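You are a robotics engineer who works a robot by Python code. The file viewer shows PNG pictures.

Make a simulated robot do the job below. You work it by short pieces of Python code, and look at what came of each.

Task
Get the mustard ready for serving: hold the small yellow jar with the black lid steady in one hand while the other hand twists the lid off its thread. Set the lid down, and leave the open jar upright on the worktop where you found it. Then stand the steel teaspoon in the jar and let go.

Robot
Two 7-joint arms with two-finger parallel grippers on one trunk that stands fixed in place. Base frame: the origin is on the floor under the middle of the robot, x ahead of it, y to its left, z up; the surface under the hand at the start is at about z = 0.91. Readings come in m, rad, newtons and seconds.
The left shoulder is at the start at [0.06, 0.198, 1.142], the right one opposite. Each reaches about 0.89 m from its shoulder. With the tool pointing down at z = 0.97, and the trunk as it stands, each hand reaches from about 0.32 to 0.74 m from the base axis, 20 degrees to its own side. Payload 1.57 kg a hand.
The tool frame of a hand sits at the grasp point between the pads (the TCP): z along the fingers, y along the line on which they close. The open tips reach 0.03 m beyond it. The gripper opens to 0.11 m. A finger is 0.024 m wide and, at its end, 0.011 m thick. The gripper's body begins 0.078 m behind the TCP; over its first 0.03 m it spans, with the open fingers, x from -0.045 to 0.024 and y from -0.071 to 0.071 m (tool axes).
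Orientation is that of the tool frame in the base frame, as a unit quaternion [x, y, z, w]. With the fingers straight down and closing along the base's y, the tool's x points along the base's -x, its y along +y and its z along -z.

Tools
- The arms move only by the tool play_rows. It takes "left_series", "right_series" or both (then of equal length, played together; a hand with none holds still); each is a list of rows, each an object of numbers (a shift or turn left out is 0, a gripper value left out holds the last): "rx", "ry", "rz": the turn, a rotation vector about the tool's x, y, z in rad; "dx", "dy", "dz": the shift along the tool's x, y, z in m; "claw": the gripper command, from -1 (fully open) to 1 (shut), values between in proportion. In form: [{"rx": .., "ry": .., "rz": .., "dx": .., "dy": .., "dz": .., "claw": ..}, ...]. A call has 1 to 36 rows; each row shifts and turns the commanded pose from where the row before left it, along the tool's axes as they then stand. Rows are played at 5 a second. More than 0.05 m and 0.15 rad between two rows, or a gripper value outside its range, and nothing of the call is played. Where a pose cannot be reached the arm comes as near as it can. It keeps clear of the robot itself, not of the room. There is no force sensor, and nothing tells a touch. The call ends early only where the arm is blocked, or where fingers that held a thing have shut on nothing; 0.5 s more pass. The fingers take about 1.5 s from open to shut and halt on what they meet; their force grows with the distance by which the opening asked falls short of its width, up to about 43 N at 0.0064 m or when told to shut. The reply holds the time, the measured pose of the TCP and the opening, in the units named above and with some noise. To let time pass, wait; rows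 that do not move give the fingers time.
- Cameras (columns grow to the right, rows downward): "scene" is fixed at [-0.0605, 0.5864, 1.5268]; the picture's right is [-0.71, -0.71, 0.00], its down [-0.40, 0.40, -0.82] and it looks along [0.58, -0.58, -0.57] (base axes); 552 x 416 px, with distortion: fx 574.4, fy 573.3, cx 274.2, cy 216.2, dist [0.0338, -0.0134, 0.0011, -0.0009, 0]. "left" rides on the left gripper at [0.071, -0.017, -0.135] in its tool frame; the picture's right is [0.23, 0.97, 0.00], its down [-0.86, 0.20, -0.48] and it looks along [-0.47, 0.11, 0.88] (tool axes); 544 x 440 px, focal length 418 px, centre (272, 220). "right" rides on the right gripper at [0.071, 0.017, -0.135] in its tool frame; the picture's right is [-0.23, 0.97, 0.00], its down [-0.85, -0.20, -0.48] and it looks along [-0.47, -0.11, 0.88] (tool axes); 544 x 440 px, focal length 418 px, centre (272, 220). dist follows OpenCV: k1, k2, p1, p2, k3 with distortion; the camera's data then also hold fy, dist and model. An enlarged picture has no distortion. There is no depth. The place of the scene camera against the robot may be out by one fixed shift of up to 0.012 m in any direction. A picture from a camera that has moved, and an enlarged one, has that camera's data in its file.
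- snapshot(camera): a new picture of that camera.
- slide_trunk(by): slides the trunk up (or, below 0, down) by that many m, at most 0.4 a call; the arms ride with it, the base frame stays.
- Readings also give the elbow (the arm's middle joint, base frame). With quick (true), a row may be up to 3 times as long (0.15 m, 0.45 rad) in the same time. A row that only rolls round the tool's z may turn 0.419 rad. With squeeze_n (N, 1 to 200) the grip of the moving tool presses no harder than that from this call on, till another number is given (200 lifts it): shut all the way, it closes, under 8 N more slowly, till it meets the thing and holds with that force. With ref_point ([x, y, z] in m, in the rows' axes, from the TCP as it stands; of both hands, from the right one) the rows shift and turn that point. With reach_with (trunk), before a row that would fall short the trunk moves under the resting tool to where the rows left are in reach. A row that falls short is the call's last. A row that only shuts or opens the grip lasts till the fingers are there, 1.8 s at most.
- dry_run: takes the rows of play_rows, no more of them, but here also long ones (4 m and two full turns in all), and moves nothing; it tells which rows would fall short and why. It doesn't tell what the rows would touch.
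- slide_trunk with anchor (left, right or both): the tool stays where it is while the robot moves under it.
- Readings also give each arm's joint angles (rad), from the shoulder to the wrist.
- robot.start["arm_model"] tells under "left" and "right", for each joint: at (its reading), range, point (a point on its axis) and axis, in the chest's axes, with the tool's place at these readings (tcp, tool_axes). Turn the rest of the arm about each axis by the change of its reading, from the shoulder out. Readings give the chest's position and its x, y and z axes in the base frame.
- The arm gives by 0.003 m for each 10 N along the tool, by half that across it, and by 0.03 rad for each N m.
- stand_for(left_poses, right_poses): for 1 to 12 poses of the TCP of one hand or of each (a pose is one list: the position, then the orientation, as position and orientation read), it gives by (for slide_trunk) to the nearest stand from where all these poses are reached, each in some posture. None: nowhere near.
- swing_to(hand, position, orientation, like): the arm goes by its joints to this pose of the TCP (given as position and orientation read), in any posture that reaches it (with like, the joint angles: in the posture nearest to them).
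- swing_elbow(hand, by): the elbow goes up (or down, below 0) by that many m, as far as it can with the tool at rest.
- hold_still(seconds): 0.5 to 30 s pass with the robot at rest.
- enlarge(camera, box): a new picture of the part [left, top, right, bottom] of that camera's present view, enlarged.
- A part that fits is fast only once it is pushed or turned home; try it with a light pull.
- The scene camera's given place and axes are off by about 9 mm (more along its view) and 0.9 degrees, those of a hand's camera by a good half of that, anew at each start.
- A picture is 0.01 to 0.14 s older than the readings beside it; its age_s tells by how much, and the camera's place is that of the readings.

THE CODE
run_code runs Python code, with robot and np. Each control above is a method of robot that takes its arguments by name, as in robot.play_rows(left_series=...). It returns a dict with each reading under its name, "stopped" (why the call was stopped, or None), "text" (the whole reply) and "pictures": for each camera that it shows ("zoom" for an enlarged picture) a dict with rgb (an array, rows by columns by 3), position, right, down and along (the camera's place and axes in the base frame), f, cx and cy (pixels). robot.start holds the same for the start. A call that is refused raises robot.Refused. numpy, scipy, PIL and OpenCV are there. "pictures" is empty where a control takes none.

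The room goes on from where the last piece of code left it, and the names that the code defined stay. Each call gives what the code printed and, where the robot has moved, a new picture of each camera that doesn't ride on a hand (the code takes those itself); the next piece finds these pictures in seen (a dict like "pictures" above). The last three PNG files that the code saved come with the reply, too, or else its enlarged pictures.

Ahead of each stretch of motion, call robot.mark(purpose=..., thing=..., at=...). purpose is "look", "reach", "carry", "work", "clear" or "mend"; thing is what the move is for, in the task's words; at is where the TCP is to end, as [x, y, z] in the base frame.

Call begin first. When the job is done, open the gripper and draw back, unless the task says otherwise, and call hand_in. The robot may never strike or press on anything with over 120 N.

Request:
begin()

```text
The code runs in /workdir/runs/start0.
t: 0.0
left_position: [0.3049, 0.4381, 1.1862]
left_orientation: [0.0, 1.0, -0.001, 0.0]
left_grip_width: 0.1101
left_joint angles: [1.314, -0.403, 0.586, 1.845, -0.037, 1.398, -0.737]
left_elbow: [0.0546, 0.2092, 1.4522]
right_position: [0.3912, 0.0122, 1.1869]
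right_orientation: [0.0, 1.0, 0.0, 0.001]
right_grip_width: 0.11
right_joint angles: [-1.401, 0.367, -0.829, 1.672, -0.024, 1.41, 0.586]
right_elbow: [0.1081, -0.1743, 1.4472]
trunk travel left (down, up): [-0.59, 0.0]
chest position: [0.0005, -0.0, 1.1411]
chest axes: [[1.0, 0.0, -0.0008], [0.0, 1.0, -0.0008], [0.0008, 0.0008, 1.0]]
at 0 s; pictures: scene
```

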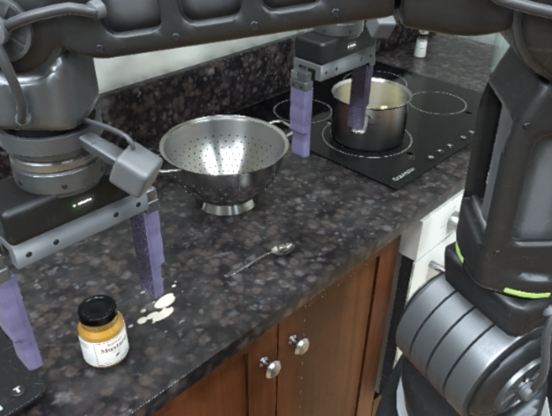

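```python
from PIL import Image
import json
print({k:v for k,v in robot.start.items() if k not in('pictures',)})
def save(p,name,scale=1):
    im=Image.fromarray(p['rgb'].astype(np.uint8))
    if scale!=1: im=im.resize((int(im.width*scale),int(im.height*scale)),Image.LANCZOS)
    im.save(name)
P={}
for c in ['scene','left','right']:
    r=robot.snapshot(camera=c)
    p=r['pictures'][c];P[c]=p
    print({k:v for k,v in p.items() if k!='rgb'})
    save(p,c+'0.png',2)
```

```text
{'stopped': None, 'text': 't: 0.0\nleft_position: [0.3049, 0.4381, 1.1862]\nleft_orientation: [0.0, 1.0, -0.001, 0.0]\nleft_grip_width: 0.1101\nleft_joint angles: [1.314, -0.403, 0.586, 1.845, -0.037, 1.398, -0.737]\nleft_elbow: [0.0546, 0.2092, 1.4522]\nright_position: [0.3912, 0.0122, 1.1869]\nright_orientation: [0.0, 1.0, 0.0, 0.001]\nright_grip_width: 0.11\nright_joint angles: [-1.401, 0.367, -0.829, 1.672, -0.024, 1.41, 0.586]\nright_elbow: [0.1081, -0.1743, 1.4472]\ntrunk travel left (down, up): [-0.59, 0.0]\nchest position: [0.0005, -0.0, 1.1411]\nchest axes: [[1.0, 0.0, -0.0008], [0.0, 1.0, -0.0008], [0.0008, 0.0008, 1.0]]', 't': 0.0, 'left_position': [0.3049, 0.4381, 1.1862], 'left_orientation': [0.0, 1.0, -0.001, 0.0], 'left_grip_width': 0.1101, 'left_joint angles': [1.314, -0.403, 0.586, 1.845, -0.037, 1.398, -0.737], 'left_elbow': [0.0546, 0.2092, 1.4522], 'right_position': [0.3912, 0.0122, 1.1869], 'right_orientation': [0.0, 1.0, 0.0, 0.001], 'right_grip_width': 0.11, 'right_joint angles': [-1.401, 0.367, -0.829, 1.672, -0.024, 1.41, 0.586], 'right_elbow': [0.1081, -0.1743, 1.4472], 'trunk travel left (down, up)': [-0.59, 0.0], 'chest position': [0.0005, -0.0, 1.1411], 'chest axes': [[1.0, 0.0, -0.0008], [0.0, 1.0, -0.0008], [0.0008, 0.0008, 1.0]], 'arm_model': {'left': {'at': [1.31476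, -0.40352, 0.58695, 1.84464, -0.03752, 1.39871, -0.73723], 'range': [[-2.25147, 2.25147], [-1.46608, 2.05949], [-2.56563, 2.56563], [0.03491, 2.56563], [-2.86234, 2.86234], [-1.41372, 1.41372], [-3.00197, 3.00197]], 'point': [[0.0592, 0.1427, -0.1502], [0.0591, 0.1975, 0.0004], [0.0498, 0.1936, 0.0923], [0.0545, 0.2089, 0.3103], [0.1364, 0.285, 0.3276], [0.3026, 0.4359, 0.2888], [0.3026, 0.4359, 0.2188]], 'axis': [[-0.0008, 0.3421, 0.9397], [-0.9673, 0.238, -0.0874], [0.1003, 0.0423, -0.9941], [-0.6765, 0.7356, -0.0369], [-0.7296, -0.6624, 0.1703], [-0.6722, 0.7404, 0.0], [-0.0008, -0.0007, 1.0]], 'slides': [False, False, False, False, False, False, False], 'tcp': [0.3028, 0.4361, 0.0458], 'tool_axes': [[-1.0, 0.0, -0.0008], [0.0, 1.0, 0.0007], [0.0008, 0.0007, -1.0]]}, 'right': {'at': [-1.40115, 0.36582, -0.82868, 1.67185, -0.02496, 1.40988, 0.58661], 'range': [[-2.25147, 2.25147], [-1.46608, 2.05949], [-2.56563, 2.56563], [0.03491, 2.56563], [-2.86234, 2.86234], [-1.41372, 1.41372], [-3.00197, 3.00197]], 'point': [[0.0592, -0.1443, -0.1504], [0.0591, -0.1993, 0.0001], [0.0646, -0.1984, 0.0924], [0.1075, -0.1764, 0.3056], [0.2009, -0.1154, 0.3245], [0.3883, 0.0091, 0.289], [0.3886, 0.0092, 0.219]], 'axis': [[0.0008, 0.3437, -0.9391], [-0.9857, 0.1586, 0.0572], [0.0596, 0.0101, 0.9982], [-0.5499, 0.8349, 0.0244], [0.8229, 0.5465, -0.1558], [-0.5533, 0.833, -0.0003], [0.0039, 0.0022, -1.0]], 'slides': [False, False, False, False, False, False, False], 'tcp': [0.3893, 0.0096, 0.046], 'tool_axes': [[-1.0, 0.0003, -0.0039], [0.0003, 1.0, 0.0022], [0.0039, 0.0022, -1.0]]}}}
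{'position': array([-0.0605,  0.5864,  1.5268]), 'right': array([-0.7076, -0.7066,  0.    ]), 'down': array([-0.401 ,  0.4016, -0.8233]), 'along': array([ 0.5817, -0.5826, -0.5676]), 'f': 574.4, 'cx': 274.2, 'cy': 216.2, 'fy': 573.3, 'dist': array([ 0.0338, -0.0134,  0.0011, -0.0009,  0.    ]), 'model': 'radial', 'age_s': 0.066}
{'position': array([0.2352, 0.4198, 1.3211]), 'right': array([-2.255e-01,  9.742e-01, -3.000e-04]), 'down': array([0.856 , 0.1983, 0.4775]), 'along': array([ 0.4653,  0.1074, -0.8787]), 'f': 418.2, 'cx': 272.0, 'cy': 220.0, 'age_s': 0.081}
{'position': array([0.3197, 0.0285, 1.3207]), 'right': array([0.2259, 0.9742, 0.0017]), 'down': array([ 0.854 , -0.1988,  0.4807]), 'along': array([ 0.4687, -0.1072, -0.8769]), 'f': 418.2, 'cx': 272.0, 'cy': 220.0, 'age_s': 0.086}
at 0 s; pictures: scene0.png, left0.png, right0.png
```

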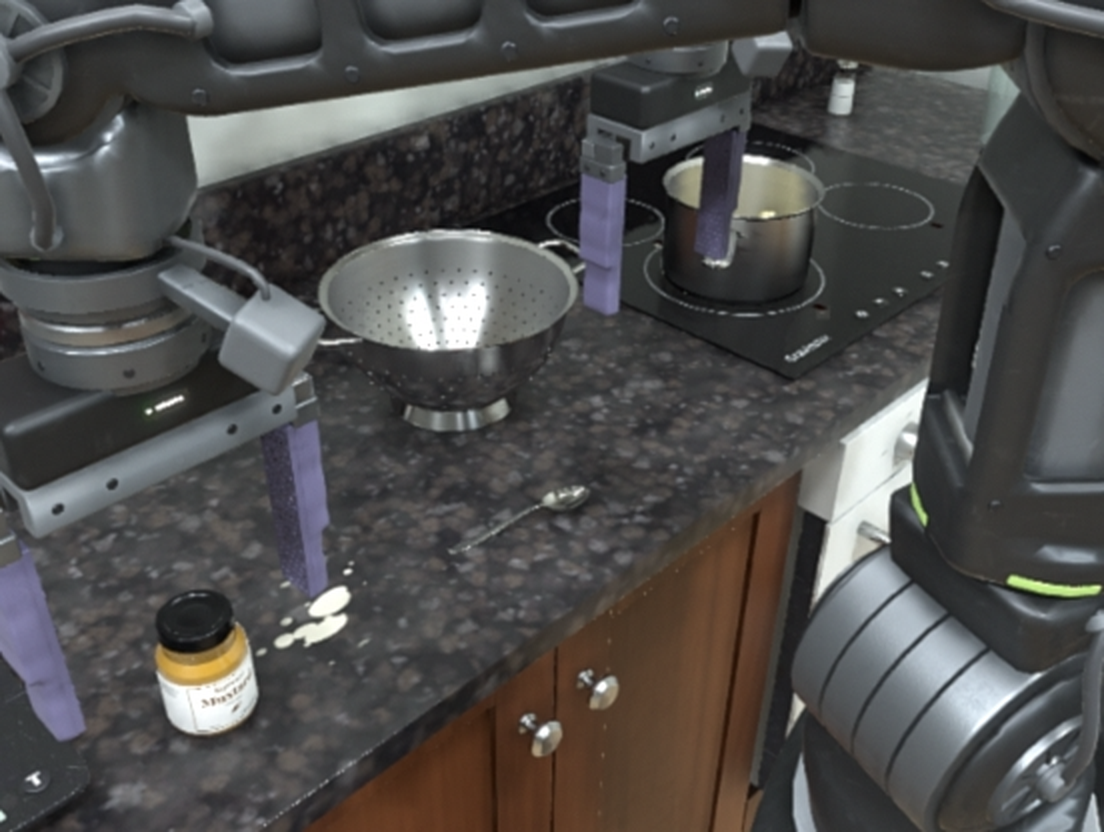

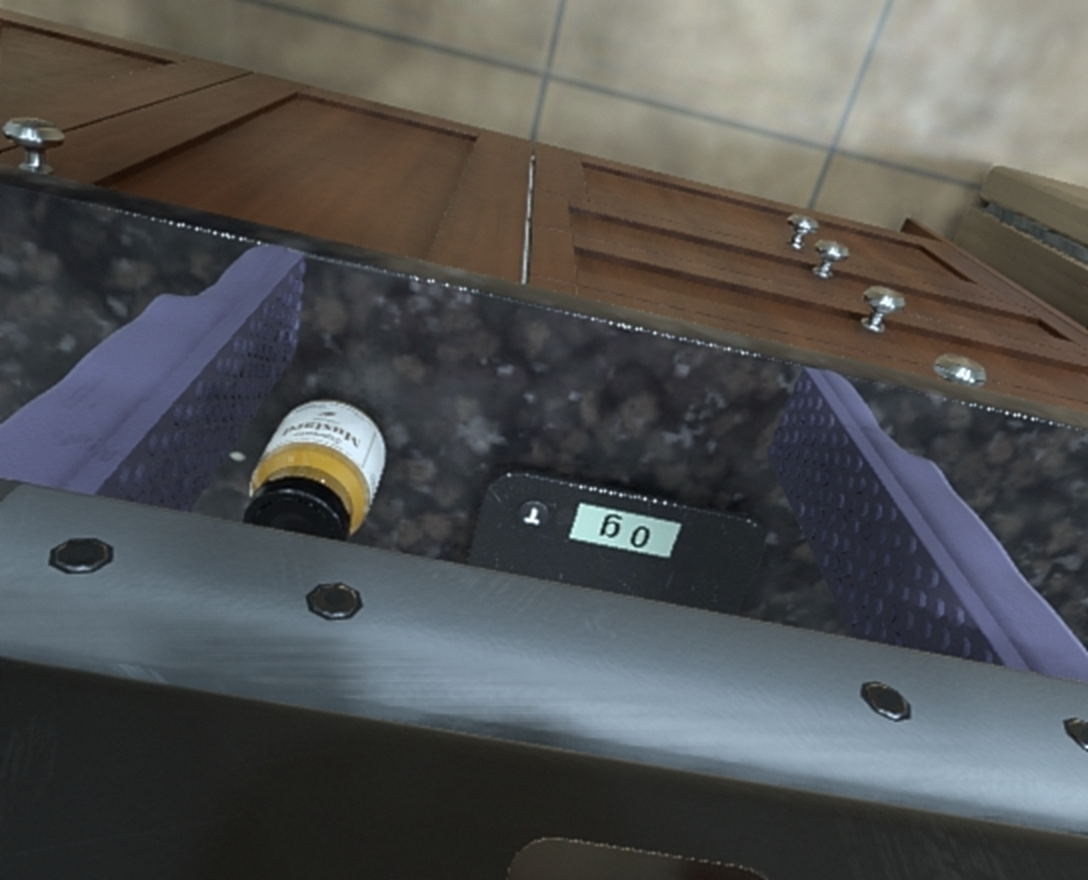

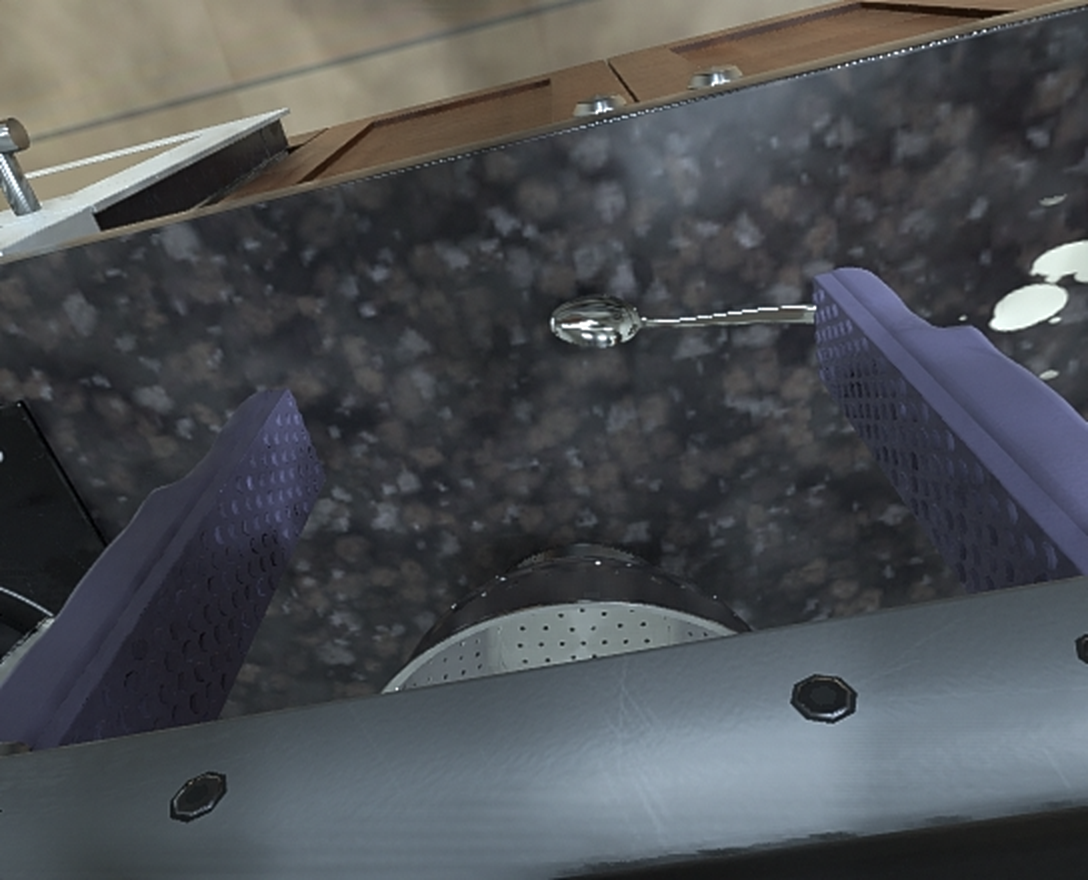

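```python
import cv2
from scipy.spatial.transform import Rotation as R, Slerp
def ray(p,u,v):
    if 'dist' in p and p['dist'] is not None:
        K=np.array([[p['f'],0,p['cx']],[0,p.get('fy',p['f']),p['cy']],[0,0,1]])
        x,y=cv2.undistortPoints(np.array([[[u,v]]],float),K,np.array(p['dist']))[0,0]
    else:
        x=(u-p['cx'])/p['f'];y=(v-p['cy'])/p.get('fy',p['f'])
    d=np.array(p['along'])+x*np.array(p['right'])+y*np.array(p['down'])
    return np.array(p['position']),d/np.linalg.norm(d)
def onz(p,u,v,z):
    o,d=ray(p,u,v);return o+d*(z-o[2])/d[2]
def proj(p,X):
    X=np.atleast_2d(X)-np.array(p['position'])
    c=np.stack([X@p['right'],X@p['down'],X@p['along']],1)
    K=np.array([[p['f'],0,p['cx']],[0,p.get('fy',p['f']),p['cy']],[0,0,1]])
    dist=np.array(p['dist']) if p.get('dist') is not None else np.zeros(5)
    return cv2.projectPoints(c,np.zeros(3),np.zeros(3),K,dist)[0][:,0]
def tri(*rs):
    A=np.zeros((3,3));b=np.zeros(3)
    for o,d in rs:
        M=np.eye(3)-np.outer(d,d);A+=M;b+=M@o
    X=np.linalg.solve(A,b)
    return X,[float(np.linalg.norm(np.cross(X-o,d))) for o,d in rs]
def zoom(cam,box,name):
    p=robot.enlarge(camera=cam,box=box)['pictures']['zoom']
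    save(p,name); print(name,p['rgb'].shape,{k:v for k,v in p.items() if k!='rgb'}); return p
Z={}
Z['sj']=zoom('scene',[55,280,155,380],'sj.png')
Z['lj']=zoom('left',[110,185,210,285],'lj.png')
Z['ss']=zoom('scene',[210,215,310,305],'ss.png')
```

```text
sj.png (417, 552, 3) {'position': array([-0.0605,  0.5864,  1.5268]), 'right': array([-0.7076, -0.7066,  0.    ]), 'down': array([-0.401 ,  0.4016, -0.8233]), 'along': array([ 0.5817, -0.5826, -0.5676]), 'f': 2402.1, 'cx': 979.4, 'cy': -265.5, 'age_s': 0.066}
lj.png (440, 544, 3) {'position': array([0.2352, 0.4198, 1.3211]), 'right': array([-2.255e-01,  9.742e-01, -3.000e-04]), 'down': array([0.856 , 0.1983, 0.4775]), 'along': array([ 0.4653,  0.1074, -0.8787]), 'f': 1840.2, 'cx': 764.8, 'cy': 154.0, 'age_s': 0.081}
ss.png (417, 552, 3) {'position': array([-0.0605,  0.5864,  1.5268]), 'right': array([-0.7076, -0.7066,  0.    ]), 'down': array([-0.401 ,  0.4016, -0.8233]), 'along': array([ 0.5817, -0.5826, -0.5676]), 'f': 2660.8, 'cx': 341.5, 'cy': 5.4, 'age_s': 0.066}
at 0 s; pictures: sj.png, lj.png, ss.png
```

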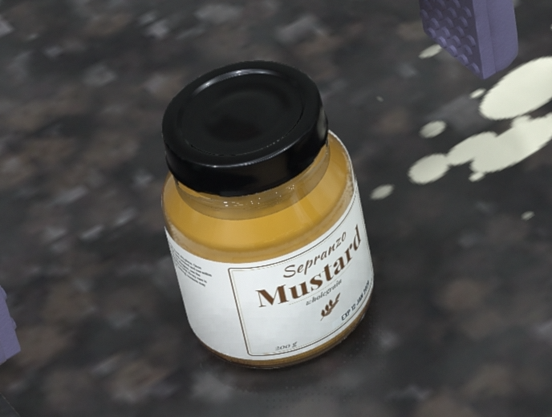

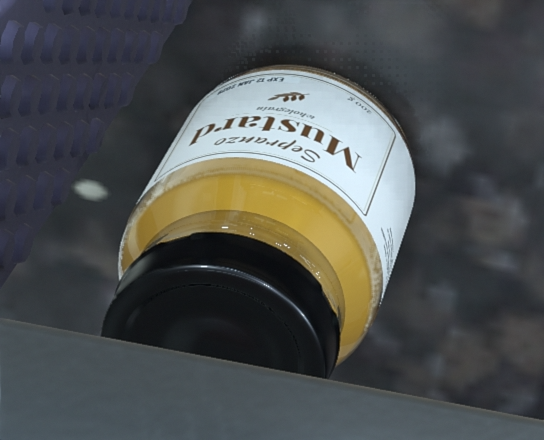

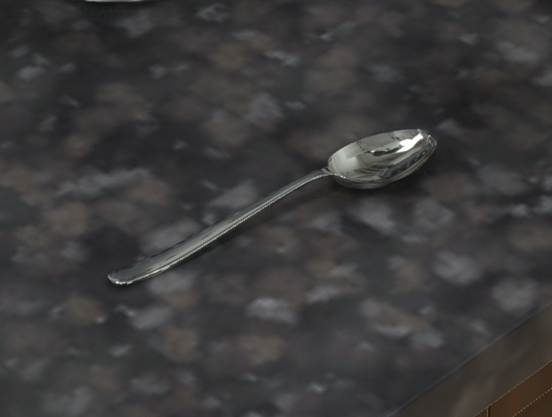

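```python
Z['rs']=zoom('right',[265,100,425,220],'rs.png')
Z['rp']=zoom('right',[444,85,544,205],'rp.png')
Z['sp']=zoom('scene',[110,270,200,340],'sp.png')
```

```text
rs.png (440, 544, 3) {'position': array([0.3197, 0.0285, 1.3207]), 'right': array([0.2259, 0.9742, 0.0017]), 'down': array([ 0.854 , -0.1988,  0.4807]), 'along': array([ 0.4687, -0.1072, -0.8769]), 'f': 1422.0, 'cx': 23.8, 'cy': 424.0, 'age_s': 0.086}
rp.png (440, 544, 3) {'position': array([0.3197, 0.0285, 1.3207]), 'right': array([0.2259, 0.9742, 0.0017]), 'down': array([ 0.854 , -0.1988,  0.4807]), 'along': array([ 0.4687, -0.1072, -0.8769]), 'f': 1533.5, 'cx': -453.3, 'cy': 495.0, 'age_s': 0.086}
sp.png (417, 552, 3) {'position': array([-0.0605,  0.5864,  1.5268]), 'right': array([-0.7076, -0.7066,  0.    ]), 'down': array([-0.401 ,  0.4016, -0.8233]), 'along': array([ 0.5817, -0.5826, -0.5676]), 'f': 3423.8, 'cx': 983.7, 'cy': -320.1, 'age_s': 0.066}
at 0 s; pictures: rs.png, rp.png, sp.png
```

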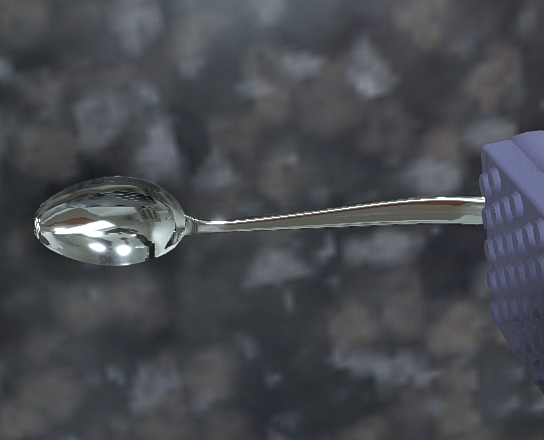

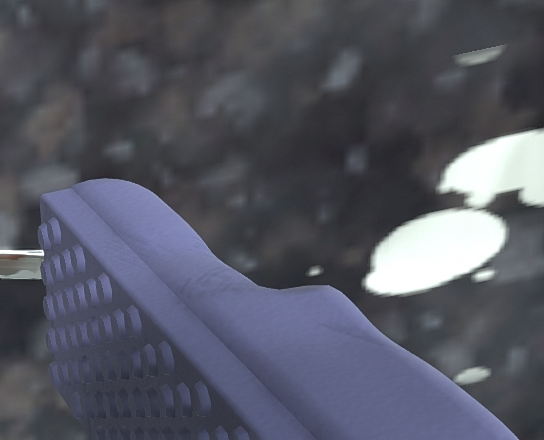

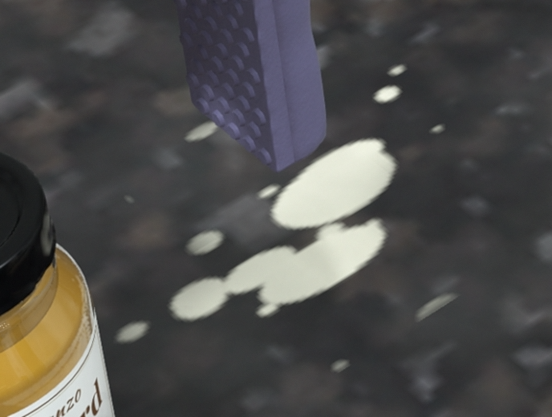

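```python
np.set_printoptions(precision=4,suppress=True)
print('blob',tri(ray(Z['sp'],334,185),ray(Z['rp'],436,252)))
print('dot',tri(ray(Z['sp'],437,129),ray(Z['rp'],315,271)))
print('dot2',tri(ray(Z['sp'],268,191),ray(Z['rp'],484,274)))
print('dot3',tri(ray(Z['sp'],436,306),ray(Z['rp'],480,55)))
print('dot4',tri(ray(Z['sp'],202,131),ray(Z['rp'],472,375)))
print('dotL',tri(ray(Z['sp'],132,332),ray(Z['lj'],90,190)))
print('spoon tip',tri(ray(Z['ss'],435,139),ray(Z['rs'],35,226)))
print('spoon neck',tri(ray(Z['ss'],328,171),ray(Z['rs'],188,225)))
print('leaf',tri(ray(Z['sj'],330,306),ray(Z['lj'],288,97)))
print('M',tri(ray(Z['sj'],260,308),ray(Z['lj'],360,153)))
print('d',tri(ray(Z['sj'],358,227),ray(Z['lj'],191,145)))
for z in (0.90,0.91,0.92):
    print(z,'spoon end',onz(Z['ss'],110,279,z),'dotL',onz(Z['sp'],132,332,z),onz(Z['lj'],90,190,z),'blob',onz(Z['sp'],334,185,z),onz(Z['rp'],436,252,z))
```

```text
blob (array([0.5212, 0.2396, 0.913 ]), [0.0025896040775308243, 0.0025896040775309588])
dot (array([0.5199, 0.207 , 0.9124]), [0.002815450644228848, 0.0028154506442289212])
dot2 (array([0.5312, 0.2531, 0.9131]), [0.0027365114303547827, 0.0027365114303547866])
dot3 (array([0.4671, 0.248 , 0.9137]), [0.002502253478388347, 0.0025022534783883644])
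dot4 (array([0.5631, 0.2518, 0.9126]), [0.0026916378439734863, 0.0026916378439734937])
dotL (array([0.4797, 0.3188, 0.9492]), [0.005126846037426927, 0.005126846037426815])
spoon tip (array([ 0.4723, -0.0007,  0.9187]), [0.002999699760973499, 0.0029996997609736333])
spoon neck (array([0.4822, 0.0444, 0.9221]), [0.004230350609336242, 0.004230350609336291])
leaf (array([0.4397, 0.3626, 0.9593]), [0.004996932690077326, 0.004996932690077455])
M (array([0.4466, 0.3809, 0.9667]), [0.0055778762953965924, 0.005577876295396613])
d (array([0.4444, 0.3467, 0.9789]), [0.004461258776873003, 0.004461258776872988])
0.9 spoon end [0.518  0.1253 0.9   ] dotL [0.529  0.3006 0.9   ] [0.5088 0.3006 0.9   ] blob [0.537  0.2323 0.9   ] [0.5249 0.2447 0.9   ]
0.91 spoon end [0.5088 0.1327 0.91  ] dotL [0.5196 0.3051 0.91  ] [0.5023 0.3035 0.91  ] blob [0.5274 0.238  0.91  ] [0.52   0.2395 0.91  ]
0.92 spoon end [0.4996 0.14   0.92  ] dotL [0.5102 0.3097 0.92  ] [0.4958 0.3063 0.92  ] blob [0.5179 0.2436 0.92  ] [0.5151 0.2344 0.92  ]
at 0 s; pictures: none, as the robot has not moved
```

```python
def topview(p,x0,x1,y0,y1,z,res=0.001):
    xs=np.arange(x1,x0,-res);ys=np.arange(y1,y0,-res)
    X,Y=np.meshgrid(xs,ys,indexing='ij')
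    W=np.stack([X.ravel(),Y.ravel(),np.full(X.size,z)],1)
    uv=proj(p,W).reshape(X.shape+(2,)).astype(np.float32)
    return cv2.remap(p['rgb'].astype(np.uint8),uv[...,0],uv[...,1],cv2.INTER_CUBIC)
def grid(im,x0,x1,y0,y1,res=0.001,step=0.05):
    im=im.copy()
    for x in np.arange(np.ceil(x0/step)*step,x1,step):
        r=int(round((x1-x)/res));cv2.line(im,(0,r),(im.shape[1],r),(0,110,0),1);cv2.putText(im,'%.2f'%x,(2,r-2),0,0.4,(255,255,0))
    for y in np.arange(np.ceil(y0/step)*step,y1,step):
        c=int(round((y1-y)/res));cv2.line(im,(c,0),(c,im.shape[0]),(0,110,0),1);cv2.putText(im,'%.2f'%y,(c+2,12),0,0.4,(255,255,0))
    return im
B=(0.3,0.9,-0.25,0.7)
for c in P:
    Image.fromarray(grid(topview(P[c],*B,0.912),*B)).save('top_'+c+'.png')
```

```text
at 0 s; pictures: top_scene.png, top_left.png, top_right.png
```

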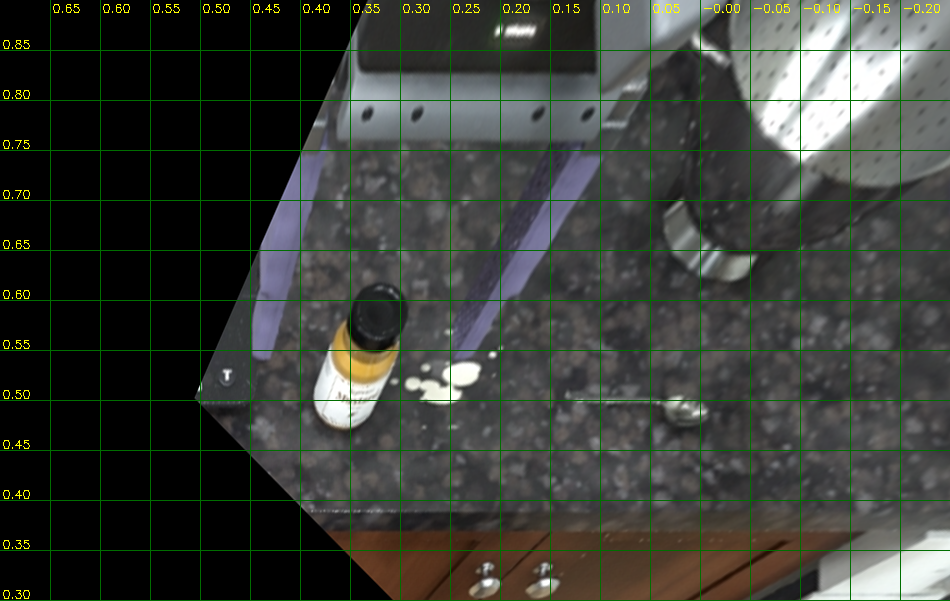

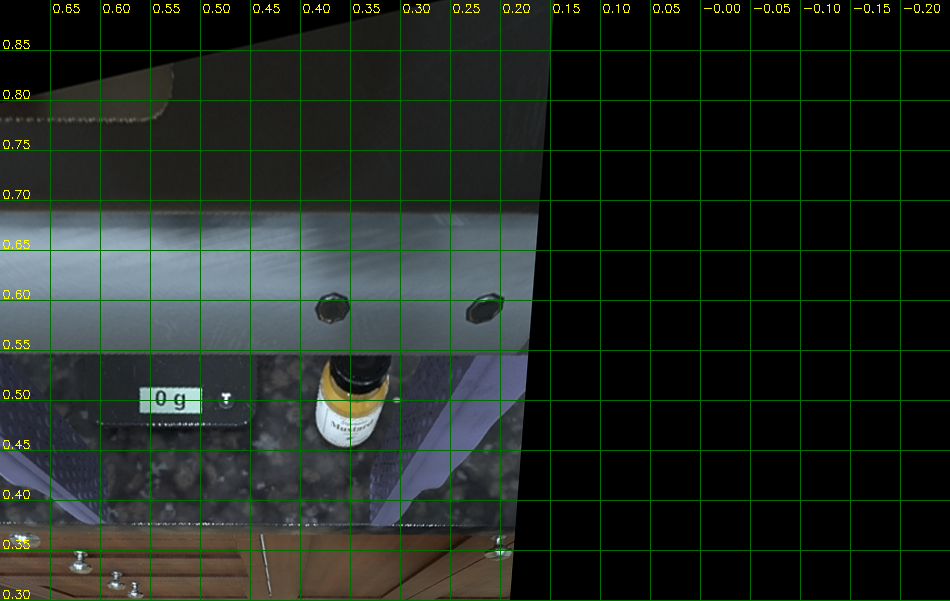

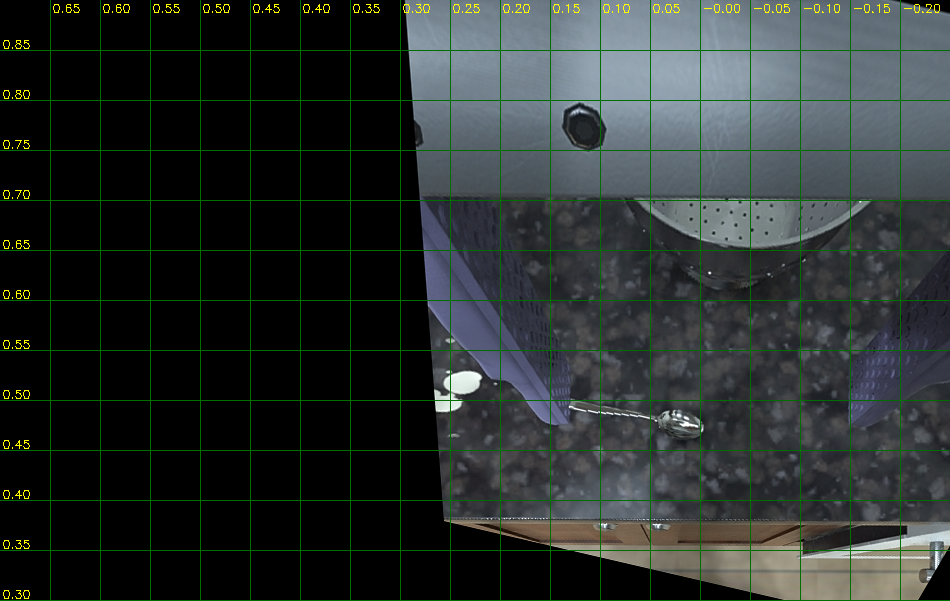

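```python
from scipy.optimize import least_squares
def circ(c,r,z,n=360):
    a=np.linspace(0,2*np.pi,n,endpoint=False)
    return np.stack([c[0]+r*np.cos(a),c[1]+r*np.sin(a),np.full(n,z)],1)
def draw(p,curves,name,scale=2):
    im=cv2.resize(p['rgb'].astype(np.uint8),None,fx=scale,fy=scale,interpolation=cv2.INTER_CUBIC)
    im=(255*(im/255.)**0.7).astype(np.uint8)
    for C in curves:
        uv=(proj(p,C)+0.5)*scale-0.5
        for q in uv: cv2.circle(im,(int(round(q[0])),int(round(q[1]))),1,(255,0,0),-1)
    Image.fromarray(im).save(name)
def cdist(p,C,pts):
    uv=proj(p,C); pts=np.array(pts,float)
    return np.array([cv2.pointPolygonTest(uv.astype(np.float32),(float(a),float(b)),True) for a,b in pts])
def hull(p,Cs,pts):
    uv=cv2.convexHull(np.concatenate([proj(p,C) for C in Cs]).astype(np.float32))
    return np.array([cv2.pointPolygonTest(uv,(float(a),float(b)),True) for a,b in pts])
def res(x):
    c=x[:2];rb,rl,zt,zb,zs=x[2:]
    p=Z['sj']
    return np.concatenate([hull(p,[circ(c,rb,0.915),circ(c,rb,zs)],[(163,215),(175,270),(188,325),(225,360),(270,369),(320,359),(360,327),(374,280),(361,210),(348,155),(335,136)]),
      hull(p,[circ(c,rl,zt),circ(c,rl,zb)],[(162,128),(180,90),(215,68),(255,60),(300,70),(322,98),(328,130),(310,165),(270,189),(230,195),(190,187),(168,160)])])
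s=least_squares(res,[0.505,0.354,0.033,0.026,1.0,0.985,0.97],diff_step=1e-4);print(s.x,s.fun.round(1))
x=s.x;c=x[:2]
draw(Z['sj'],[circ(c,x[2],0.915,90),circ(c,x[2],x[6],90),circ(c,x[3],x[4],90),circ(c,x[3],x[5],90)],'a.png')
J=x
def res2(c):
    p=Z['lj']
    return np.concatenate([hull(p,[circ(c,J[2],0.915+c[2]),circ(c,J[2],J[6]+c[2])],[(119,250),(145,187),(190,115),(235,77),(290,64),(350,81),(400,125),(415,185),(400,255),(375,320)]),
     hull(p,[circ(c,J[3],J[4]+c[2]),circ(c,J[3],J[5]+c[2])],[(103,325),(120,282),(160,246),(220,232),(280,250),(325,293),(339,340)])])
s=least_squares(res2,[0.49,0.35,0.001],diff_step=None,x_scale=0.001,jac=lambda x:np.stack([(res2(x+d)-res2(x-d))/2e-4 for d in np.eye(3)*1e-4],1));print(s.x,s.fun.round(1))
c=s.x
draw(Z['lj'],[circ(c,x[2],0.915+c[2],90),circ(c,x[2],x[6]+c[2],90),circ(c,x[3],x[4]+c[2],90),circ(c,x[3],x[5]+c[2],90)],'b.png')
```

```text
[0.4959 0.3581 0.0301 0.0245 0.9998 0.988  0.9674] [ 0.8 -2.1 -4.   2.3  0.5 -2.3 -0.4  2.5  1.3  1.8 -0.7  2.1  0.2 -0.7
 -0.4  0.4 -1.5 -1.9 -1.3 -0.6  1.3  1.2  0.7]
[ 0.4864  0.3548 -0.0091] [-0.5 -2.7 -1.   2.4  0.3  1.5  1.   2.1 -3.5 -0.5  1.6 -2.3  0.8 -1.7
 -1.2 -0.4 -1.2]
at 0 s; pictures: a.png, b.png
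```

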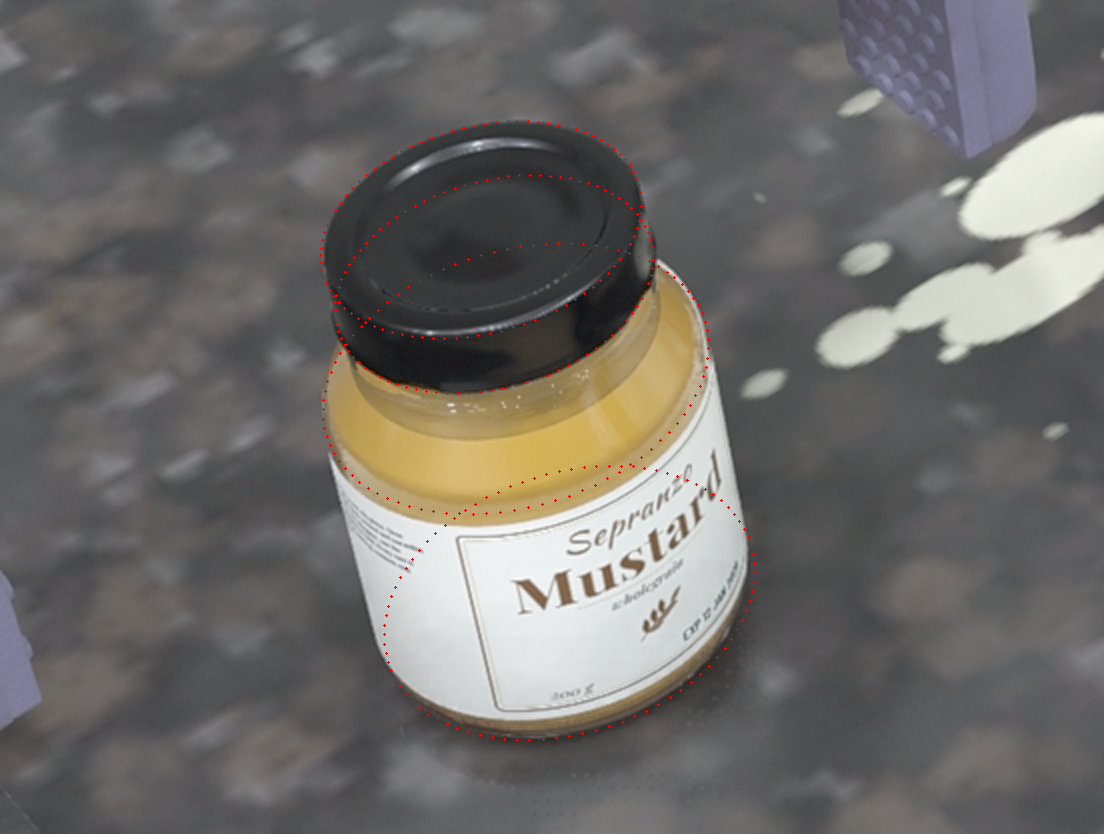

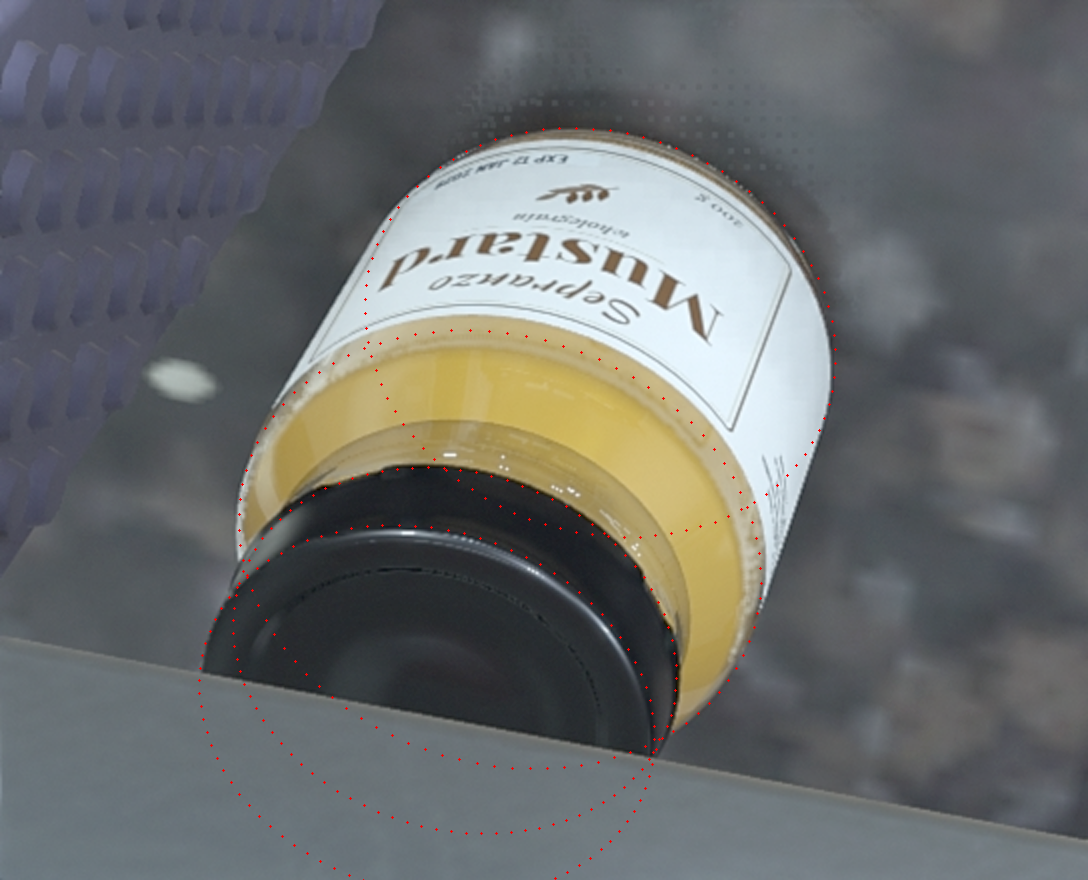

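```python
AM=robot.start['arm_model']
S=robot.start
def fk(h,q,chest=None,full=False):
    m=AM[h];Rm=np.eye(3);t=np.zeros(3);pts=[]
    for i in range(7):
        a=np.array(m['axis'][i]);a=a/np.linalg.norm(a);p=np.array(m['point'][i])
        pts.append(Rm@p+t)
        Ri=R.from_rotvec(a*(q[i]-m['at'][i])).as_matrix()
        t=t+Rm@(p-Ri@p);Rm=Rm@Ri
    c=np.array(S['chest position'] if chest is None else chest)
    C=np.array(S['chest axes']).T
    pos=C@(Rm@np.array(m['tcp'])+t)+c;Rt=C@Rm@np.array(m['tool_axes']).T
    if full: return pos,Rt,np.array(pts)@C.T+c
    return pos,Rt
def ik(h,pos,Rt,q0,chest=None,w=0.002):
    rg=np.array(AM[h]['range'])
    def f(q):
        p,Rq=fk(h,q,chest)
        return np.concatenate([(p-pos),0.3*R.from_matrix(Rq@Rt.T).as_rotvec(),w*(q-q0)])
    s=least_squares(f,np.clip(q0,rg[:,0]+1e-3,rg[:,1]-1e-3),bounds=(rg[:,0],rg[:,1]))
    return s.x,np.linalg.norm(s.fun[:6])
def Rside(az,pitch):
    az,pitch=np.radians([az,pitch])
    z=np.array([np.cos(az)*np.cos(pitch),np.sin(az)*np.cos(pitch),-np.sin(pitch)])
    x=np.array([np.cos(az)*np.sin(pitch),np.sin(az)*np.sin(pitch),np.cos(pitch)])
    return np.stack([x,np.cross(z,x),z],1)
def Rdown(az): return Rside(az,90)
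print(fk('left',S['left_joint angles']),fk('right',S['right_joint angles']))
jar=np.array([0.488,0.354])
rng=np.random.default_rng(0)
for az in (40,55,70):
    Rt=Rside(az,20);pos=np.array([*jar,0.945])-0.008*Rt[:,2]
    print('az',az);out=[]
    for k in range(25):
        rg=np.array(AM['right']['range']);q0=rng.uniform(rg[:,0],rg[:,1])
        q,e=ik('right',pos,Rt,q0,w=0.0005)
        if e<0.002: out.append((fk('right',q,full=True)[2][3],q))
    for el,q in sorted(out,key=lambda a:-a[0][2]): print(q.round(2),el.round(3))
```

```text
(array([0.3034, 0.4362, 1.1861]), array([[-1.    , -0.0005,  0.0008],
       [-0.0005,  1.    , -0.0008],
       [-0.0008, -0.0008, -1.    ]])) (array([0.3897, 0.0097, 1.1864]), array([[-1.    ,  0.0002,  0.0021],
       [ 0.0002,  1.    ,  0.0009],
       [-0.0021,  0.0009, -1.    ]]))
az 40
[-1.2   1.25 -0.29  1.67  0.46 -0.68  3.  ] [0.179 0.041 1.297]
[-1.39  1.33 -0.51  1.67  0.42 -0.6  -3.  ] [0.132 0.066 1.284]
[-1.39  1.33 -0.51  1.67  0.42 -0.6  -3.  ] [0.132 0.066 1.284]
[-1.39  1.33 -0.51  1.67  0.42 -0.6  -3.  ] [0.132 0.066 1.284]
[ 1.59 -1.44  2.44  1.67 -2.81  0.53  0.45] [0.089 0.086 1.259]
[ 1.56 -1.46  2.4   1.67  0.31 -0.52 -2.62] [0.081 0.089 1.253]
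[ 1.56 -1.47  2.4   1.67  0.3  -0.52 -2.62] [0.08  0.089 1.253]
[-1.62  1.51 -0.79  1.67  0.27 -0.51 -2.51] [0.069 0.094 1.242]
[-0.5   1.32  0.5   1.67 -2.76  0.95 -0.93] [ 0.32  -0.062  1.239]
[-0.49  1.33  0.51  1.67 -2.76  0.95 -0.94] [ 0.322 -0.064  1.237]
[-1.66  1.54 -0.83  1.67  0.23 -0.5  -2.43] [0.06  0.097 1.234]
[-0.4   1.38  0.62  1.67  0.34 -0.99  2.09] [ 0.335 -0.078  1.216]
[-0.36  1.42  0.67  1.67 -2.82  1.   -1.1 ] [ 0.341 -0.085  1.204]
[-0.35  1.43  0.68  1.67  0.32 -1.01  2.02] [ 0.343 -0.087  1.2  ]
[-0.26  1.5   0.78  1.67 -2.86  1.04 -1.24] [ 0.351 -0.099  1.174]
[-1.95  2.06 -1.27  1.67  2.86  0.51  1.9 ] [-0.008  0.098  1.087]
[-0.05  1.79  1.07  1.67  0.13 -1.11  1.53] [ 0.355 -0.128  1.078]
[-0.03  1.83  1.1   1.67  0.11 -1.11  1.48] [ 0.352 -0.13   1.066]
[ 0.07  2.06  1.27  1.67 -0.01 -1.12  1.23] [ 0.329 -0.133  1.002]
az 55
[-1.07  1.21 -0.3   1.71 -0.12 -0.7  -3.  ] [0.214 0.016 1.302]
[-0.86  1.17 -0.07  1.71 -0.07 -0.69  3.  ] [ 0.256 -0.018  1.299]
[ 1.65 -1.47  2.34  1.71 -0.18 -0.77 -2.34] [0.111 0.085 1.253]
[ 1.65 -1.47  2.34  1.71 -0.18 -0.77 -2.34] [0.111 0.085 1.253]
[-0.14  1.44  0.76  1.71  0.12 -0.7   1.89] [ 0.362 -0.142  1.179]
[ 0.01  1.61  0.96  1.71  0.16 -0.73  1.57] [ 0.367 -0.164  1.118]
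[ 0.05  1.67  1.01  1.71  0.17 -0.74  1.48] [ 0.366 -0.169  1.1  ]
[ 0.22  2.03  1.28  1.71  0.19 -0.81  0.95] [ 0.332 -0.174  0.995]
az 70
[-0.69  1.17 -0.02  1.63 -0.68 -0.62 -3.  ] [ 0.291 -0.052  1.287]
[-0.67  1.17 -0.    1.63  2.46  0.61  0.12] [ 0.293 -0.055  1.286]
[-0.63  1.17  0.04  1.63  2.47  0.6   0.08] [ 0.299 -0.062  1.284]
[-0.61  1.17  0.07  1.63  2.47  0.58  0.05] [ 0.303 -0.067  1.281]
[-1.18  1.33 -0.62  1.63 -0.6  -0.9  -2.47] [0.196 0.043 1.278]
[-0.45  1.2   0.26  1.63  2.52  0.5  -0.17] [ 0.326 -0.097  1.263]
[ 1.84 -1.43  2.36  1.63  2.61  0.98  0.83] [0.166 0.068 1.257]
[ 1.84 -1.44  2.36  1.63  2.61  0.98  0.83] [0.165 0.068 1.256]
[ 1.82 -1.45  2.34  1.63 -0.53 -0.99 -2.29] [0.162 0.071 1.253]
[ 1.81 -1.46  2.32  1.63 -0.52 -1.   -2.27] [0.158 0.074 1.25 ]
[ 1.81 -1.47  2.32  1.63 -0.52 -1.   -2.27] [0.158 0.074 1.25 ]
[-1.36  1.49 -0.86  1.63  2.64  1.02  0.9 ] [0.151 0.079 1.243]
[-0.12  1.36  0.67  1.63  2.86  0.34 -0.91] [ 0.362 -0.158  1.196]
[-0.09  1.38  0.7   1.63 -0.23 -0.33  2.15] [ 0.364 -0.162  1.189]
[-1.58  1.86 -1.22  1.63  2.86  1.17  1.32] [0.092 0.109 1.146]
[ 0.07  1.55  0.92  1.63  0.18 -0.33  1.48] [ 0.369 -0.187  1.13 ]
[ 0.1   1.59  0.97  1.63 -2.86  0.34 -1.82] [ 0.369 -0.192  1.115]
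[ 0.13  1.64  1.01  1.63  0.36 -0.36  1.19] [ 0.367 -0.195  1.101]
[ 0.27  1.95  1.28  1.63  0.64 -0.52  0.52] [ 0.341 -0.197  1.011]
[ 0.3   2.06  1.37  1.63  0.67 -0.58  0.36] [ 0.327 -0.191  0.984]
at 0 s; pictures: none, as the robot has not moved
```

```python
for i in range(4):
    r=robot.snapshot(camera='left')
    print({k:v for k,v in r.items() if k not in('pictures','text')},r['pictures']['left']['position'])
def mosaic(cam,n=2):
    W,H=544,440;rows=[];ps=[]
    for j in range(n):
        row=[]
        for i in range(n):
            p=robot.enlarge(camera=cam,box=[i*W//n,j*H//n,(i+1)*W//n,(j+1)*H//n])['pictures']['zoom'];row.append(p['rgb']);ps.append(p)
        rows.append(np.hstack(row))
    q=dict(ps[0]);q['rgb']=np.vstack(rows);q['cx']-=0.5;q['cy']-=0.5
    return q
V={'left':[mosaic('left')],'right':[mosaic('right')]}
print({k:v for k,v in V['left'][0].items() if k!='rgb'})
SC=[robot.enlarge(camera='scene',box=b)['pictures']['zoom'] for b in ([0,230,230,404],[150,190,380,364])]
save(V['left'][0],'a.png');save(SC[0],'b.png',2)
```

```text
{'stopped': None, 'taken': ''} [0.2352 0.4198 1.3211]
{'stopped': None, 'taken': ''} [0.2352 0.4198 1.3211]
{'stopped': None, 'taken': ''} [0.2352 0.4198 1.3211]
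{'stopped': None, 'taken': ''} [0.2352 0.4198 1.3211]
{'position': array([0.2352, 0.4198, 1.3211]), 'right': array([-0.2255,  0.9742, -0.0003]), 'down': array([0.856 , 0.1983, 0.4775]), 'along': array([ 0.4653,  0.1074, -0.8787]), 'f': 836.5, 'cx': 543.5, 'cy': 439.5, 'age_s': 0.081}
at 0 s; pictures: a.png, b.png
```

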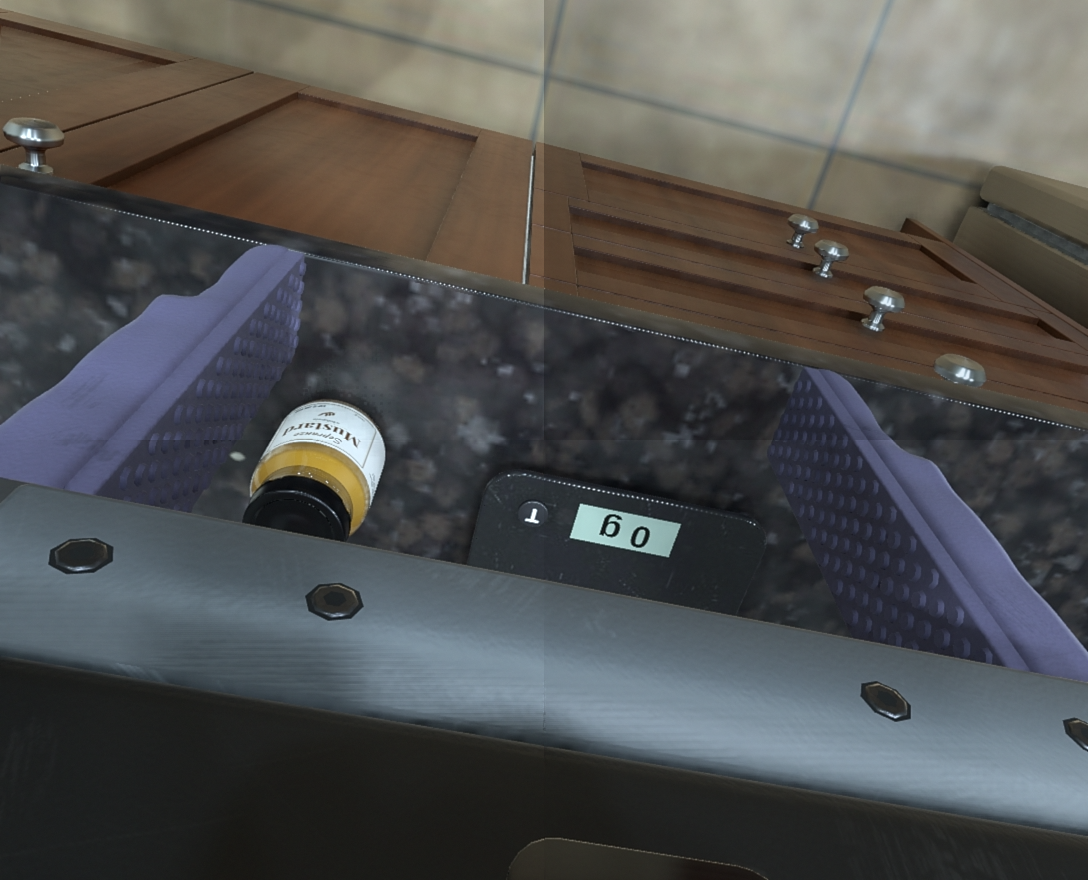

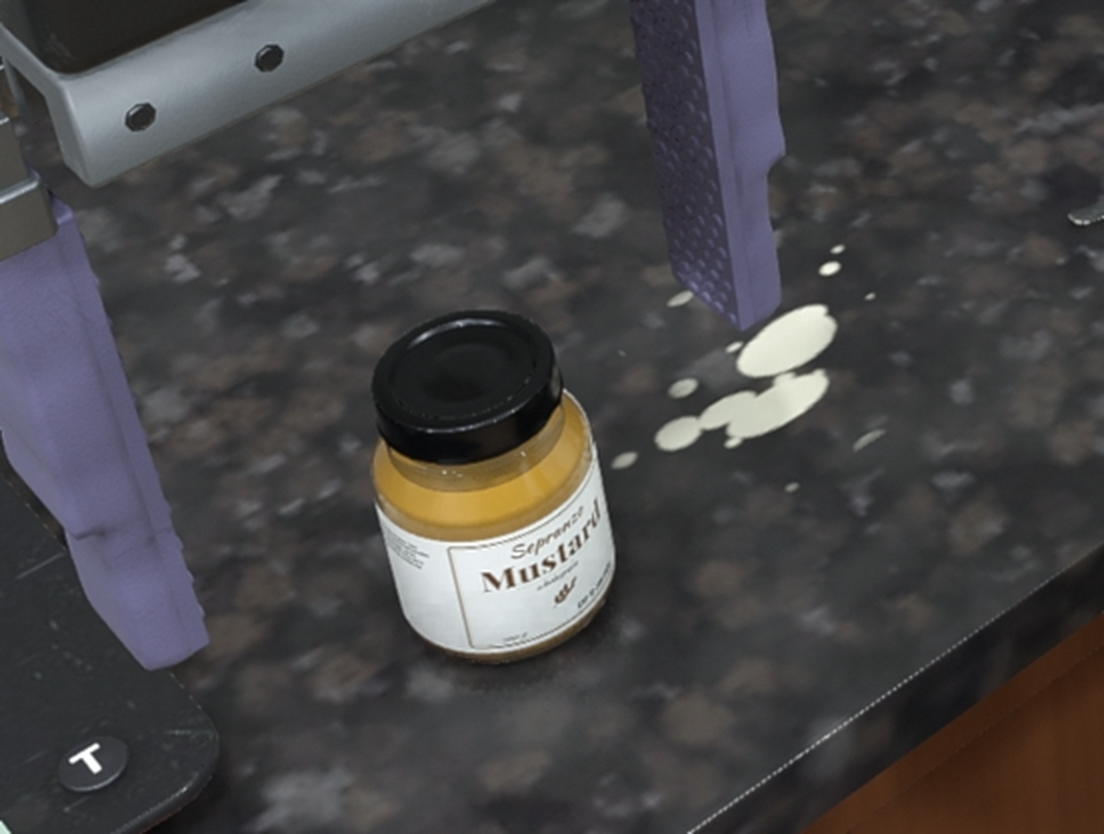

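```python
CMD={h:(np.array(S[h+'_position']),R.from_quat(S[h+'_orientation']).as_matrix()) for h in('left','right')}
LAST=S;LOG=[]
def meas(h,r=None):
    r=r or LAST
    return np.array(r[h+'_position']),R.from_quat(r[h+'_orientation']).as_matrix()
def to_rows(start,poses):
    p,Rm=start;rows=[]
    for P_ in poses:
        q,Rq=P_[0],P_[1]
        d=Rm.T@(np.array(q)-p);rv=R.from_matrix(Rm.T@Rq).as_rotvec()
        row=dict(dx=float(d[0]),dy=float(d[1]),dz=float(d[2]),rx=float(rv[0]),ry=float(rv[1]),rz=float(rv[2]))
        row={k:(0.0 if abs(v)<1e-9 else v) for k,v in row.items()}
        if len(P_)>2 and P_[2] is not None: row['claw']=float(P_[2])
        rows.append(row);p,Rm=np.array(q),Rq
    return rows
def claw(w): return float(np.clip(1-2*w/0.11,-1,1))
def azp(Rm):
    y=Rm[:,1];az=np.degrees(np.arctan2(y[0],-y[1]))
    f=np.array([np.cos(np.radians(az)),np.sin(np.radians(az)),0])
    return np.array([az,np.degrees(np.arctan2(-Rm[2,2],Rm[:,2]@f)),np.degrees(np.arcsin(y[2]))]).round(1)
def report(r):
    print('t',r['t'],'stopped',r['stopped'],'chest',r['chest position'])
    for h in('left','right'):
        p,Rm=meas(h,r)
        print(h,p,azp(Rm),'err mm',((p-CMD[h][0])*1000).round(1),'rot',R.from_matrix(Rm@CMD[h][1].T).as_rotvec().round(3),'w',r[h+'_grip_width'],'q',r[h+'_joint angles'],'elbow',r[h+'_elbow'])
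def play(left=None,right=None,dry=False,**kw):
    global LAST
    a={}
    if left is not None:a['left_series']=to_rows(CMD['left'],left)
    if right is not None:a['right_series']=to_rows(CMD['right'],right)
    if dry:
        r=robot.dry_run(**a);print(r['text']);return r
    r=robot.play_rows(**a,**kw);LAST=r;LOG.append({k:v for k,v in r.items() if k!='pictures'})
    if left is not None:CMD['left']=(np.array(left[-1][0]),left[-1][1])
    if right is not None:CMD['right']=(np.array(right[-1][0]),right[-1][1])
    report(r);return r
def bez(pts,s):
    pts=[np.array(p,float) for p in pts]
    while len(pts)>1: pts=[a*(1-s)+b*s for a,b in zip(pts[:-1],pts[1:])]
    return pts[0]
AZ=55;PIT=20
dirh=np.array([np.cos(np.radians(AZ)),np.sin(np.radians(AZ)),0])
pre=np.array([*jar,0.975])-0.095*dirh
N=20
ss=np.arange(1,N+1)/N
Rpath=[(bez([CMD['right'][0],[0.385,0.17,1.10],pre],s),Rside(180+(AZ-180)*s,90+(PIT-90)*s**1.6)) for s in ss]
Lpath=[(bez([CMD['left'][0],[0.43,0.40,1.186],[*jar,1.12]],s),Rdown(180+(45-180)*s)) for s in ss]
for h,pa in(('left',Lpath),('right',Rpath)):
    rows=to_rows(CMD[h],pa);print(max(np.linalg.norm([r['rx'],r['ry'],r['rz']]) for r in rows))
    q=np.array(S[h+'_joint angles'])
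    for i,(p,Rm) in enumerate(pa):
        q,e=ik(h,p,Rm,q)
        if i%4==3: print(q.round(2),round(e,4),fk(h,q,full=True)[2][3])
r=play(Lpath,Rpath,dry=True)
```

```text
0.11782668016591326
[ 1.22 -0.26  0.69  1.76 -0.14  1.4  -1.  ] 0.0 [0.0638 0.2496 1.447 ]
[ 1.14 -0.11  0.78  1.69 -0.25  1.41 -1.28] 0.0 [0.0796 0.2873 1.4375]
[ 0.92  0.04  0.7   1.63 -0.37  1.41 -1.59] 0.0005 [0.1016 0.3185 1.4238]
[ 0.83  0.16  0.71  1.59 -0.46  1.41 -1.94] 0.0 [0.1277 0.3375 1.4095]
[ 0.8   0.27  0.77  1.57 -0.55  1.39 -2.3 ] 0.0 [0.1525 0.3528 1.3932]
0.14545232282491813
[-1.35  0.59 -0.82  1.57  0.21  1.4   0.96] 0.0 [ 0.1266 -0.1122  1.4314]
[-1.27  0.72 -0.8   1.54  0.49  1.33  1.28] 0.0 [ 0.1495 -0.0807  1.4134]
[-1.22  0.74 -0.75  1.7   0.83  1.05  1.44] 0.0 [ 0.1597 -0.079   1.4091]
[-1.14  0.73 -0.56  1.99  1.57  0.6   1.09] 0.0 [ 0.1723 -0.0849  1.4067]
[-1.7   1.39 -0.95  2.08  2.86  0.96  0.97] 0.0124 [0.0477 0.0784 1.279 ]
right hand would fall short: row 20 (row 20: joint 5 at its end (1 is at the shoulder); short by 0.005 m and 0.052 rad; another posture of the arm reaches the last pose; with reach_with the robot looks for a place from which the rows are in reach)
at 0 s; pictures: scene
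```

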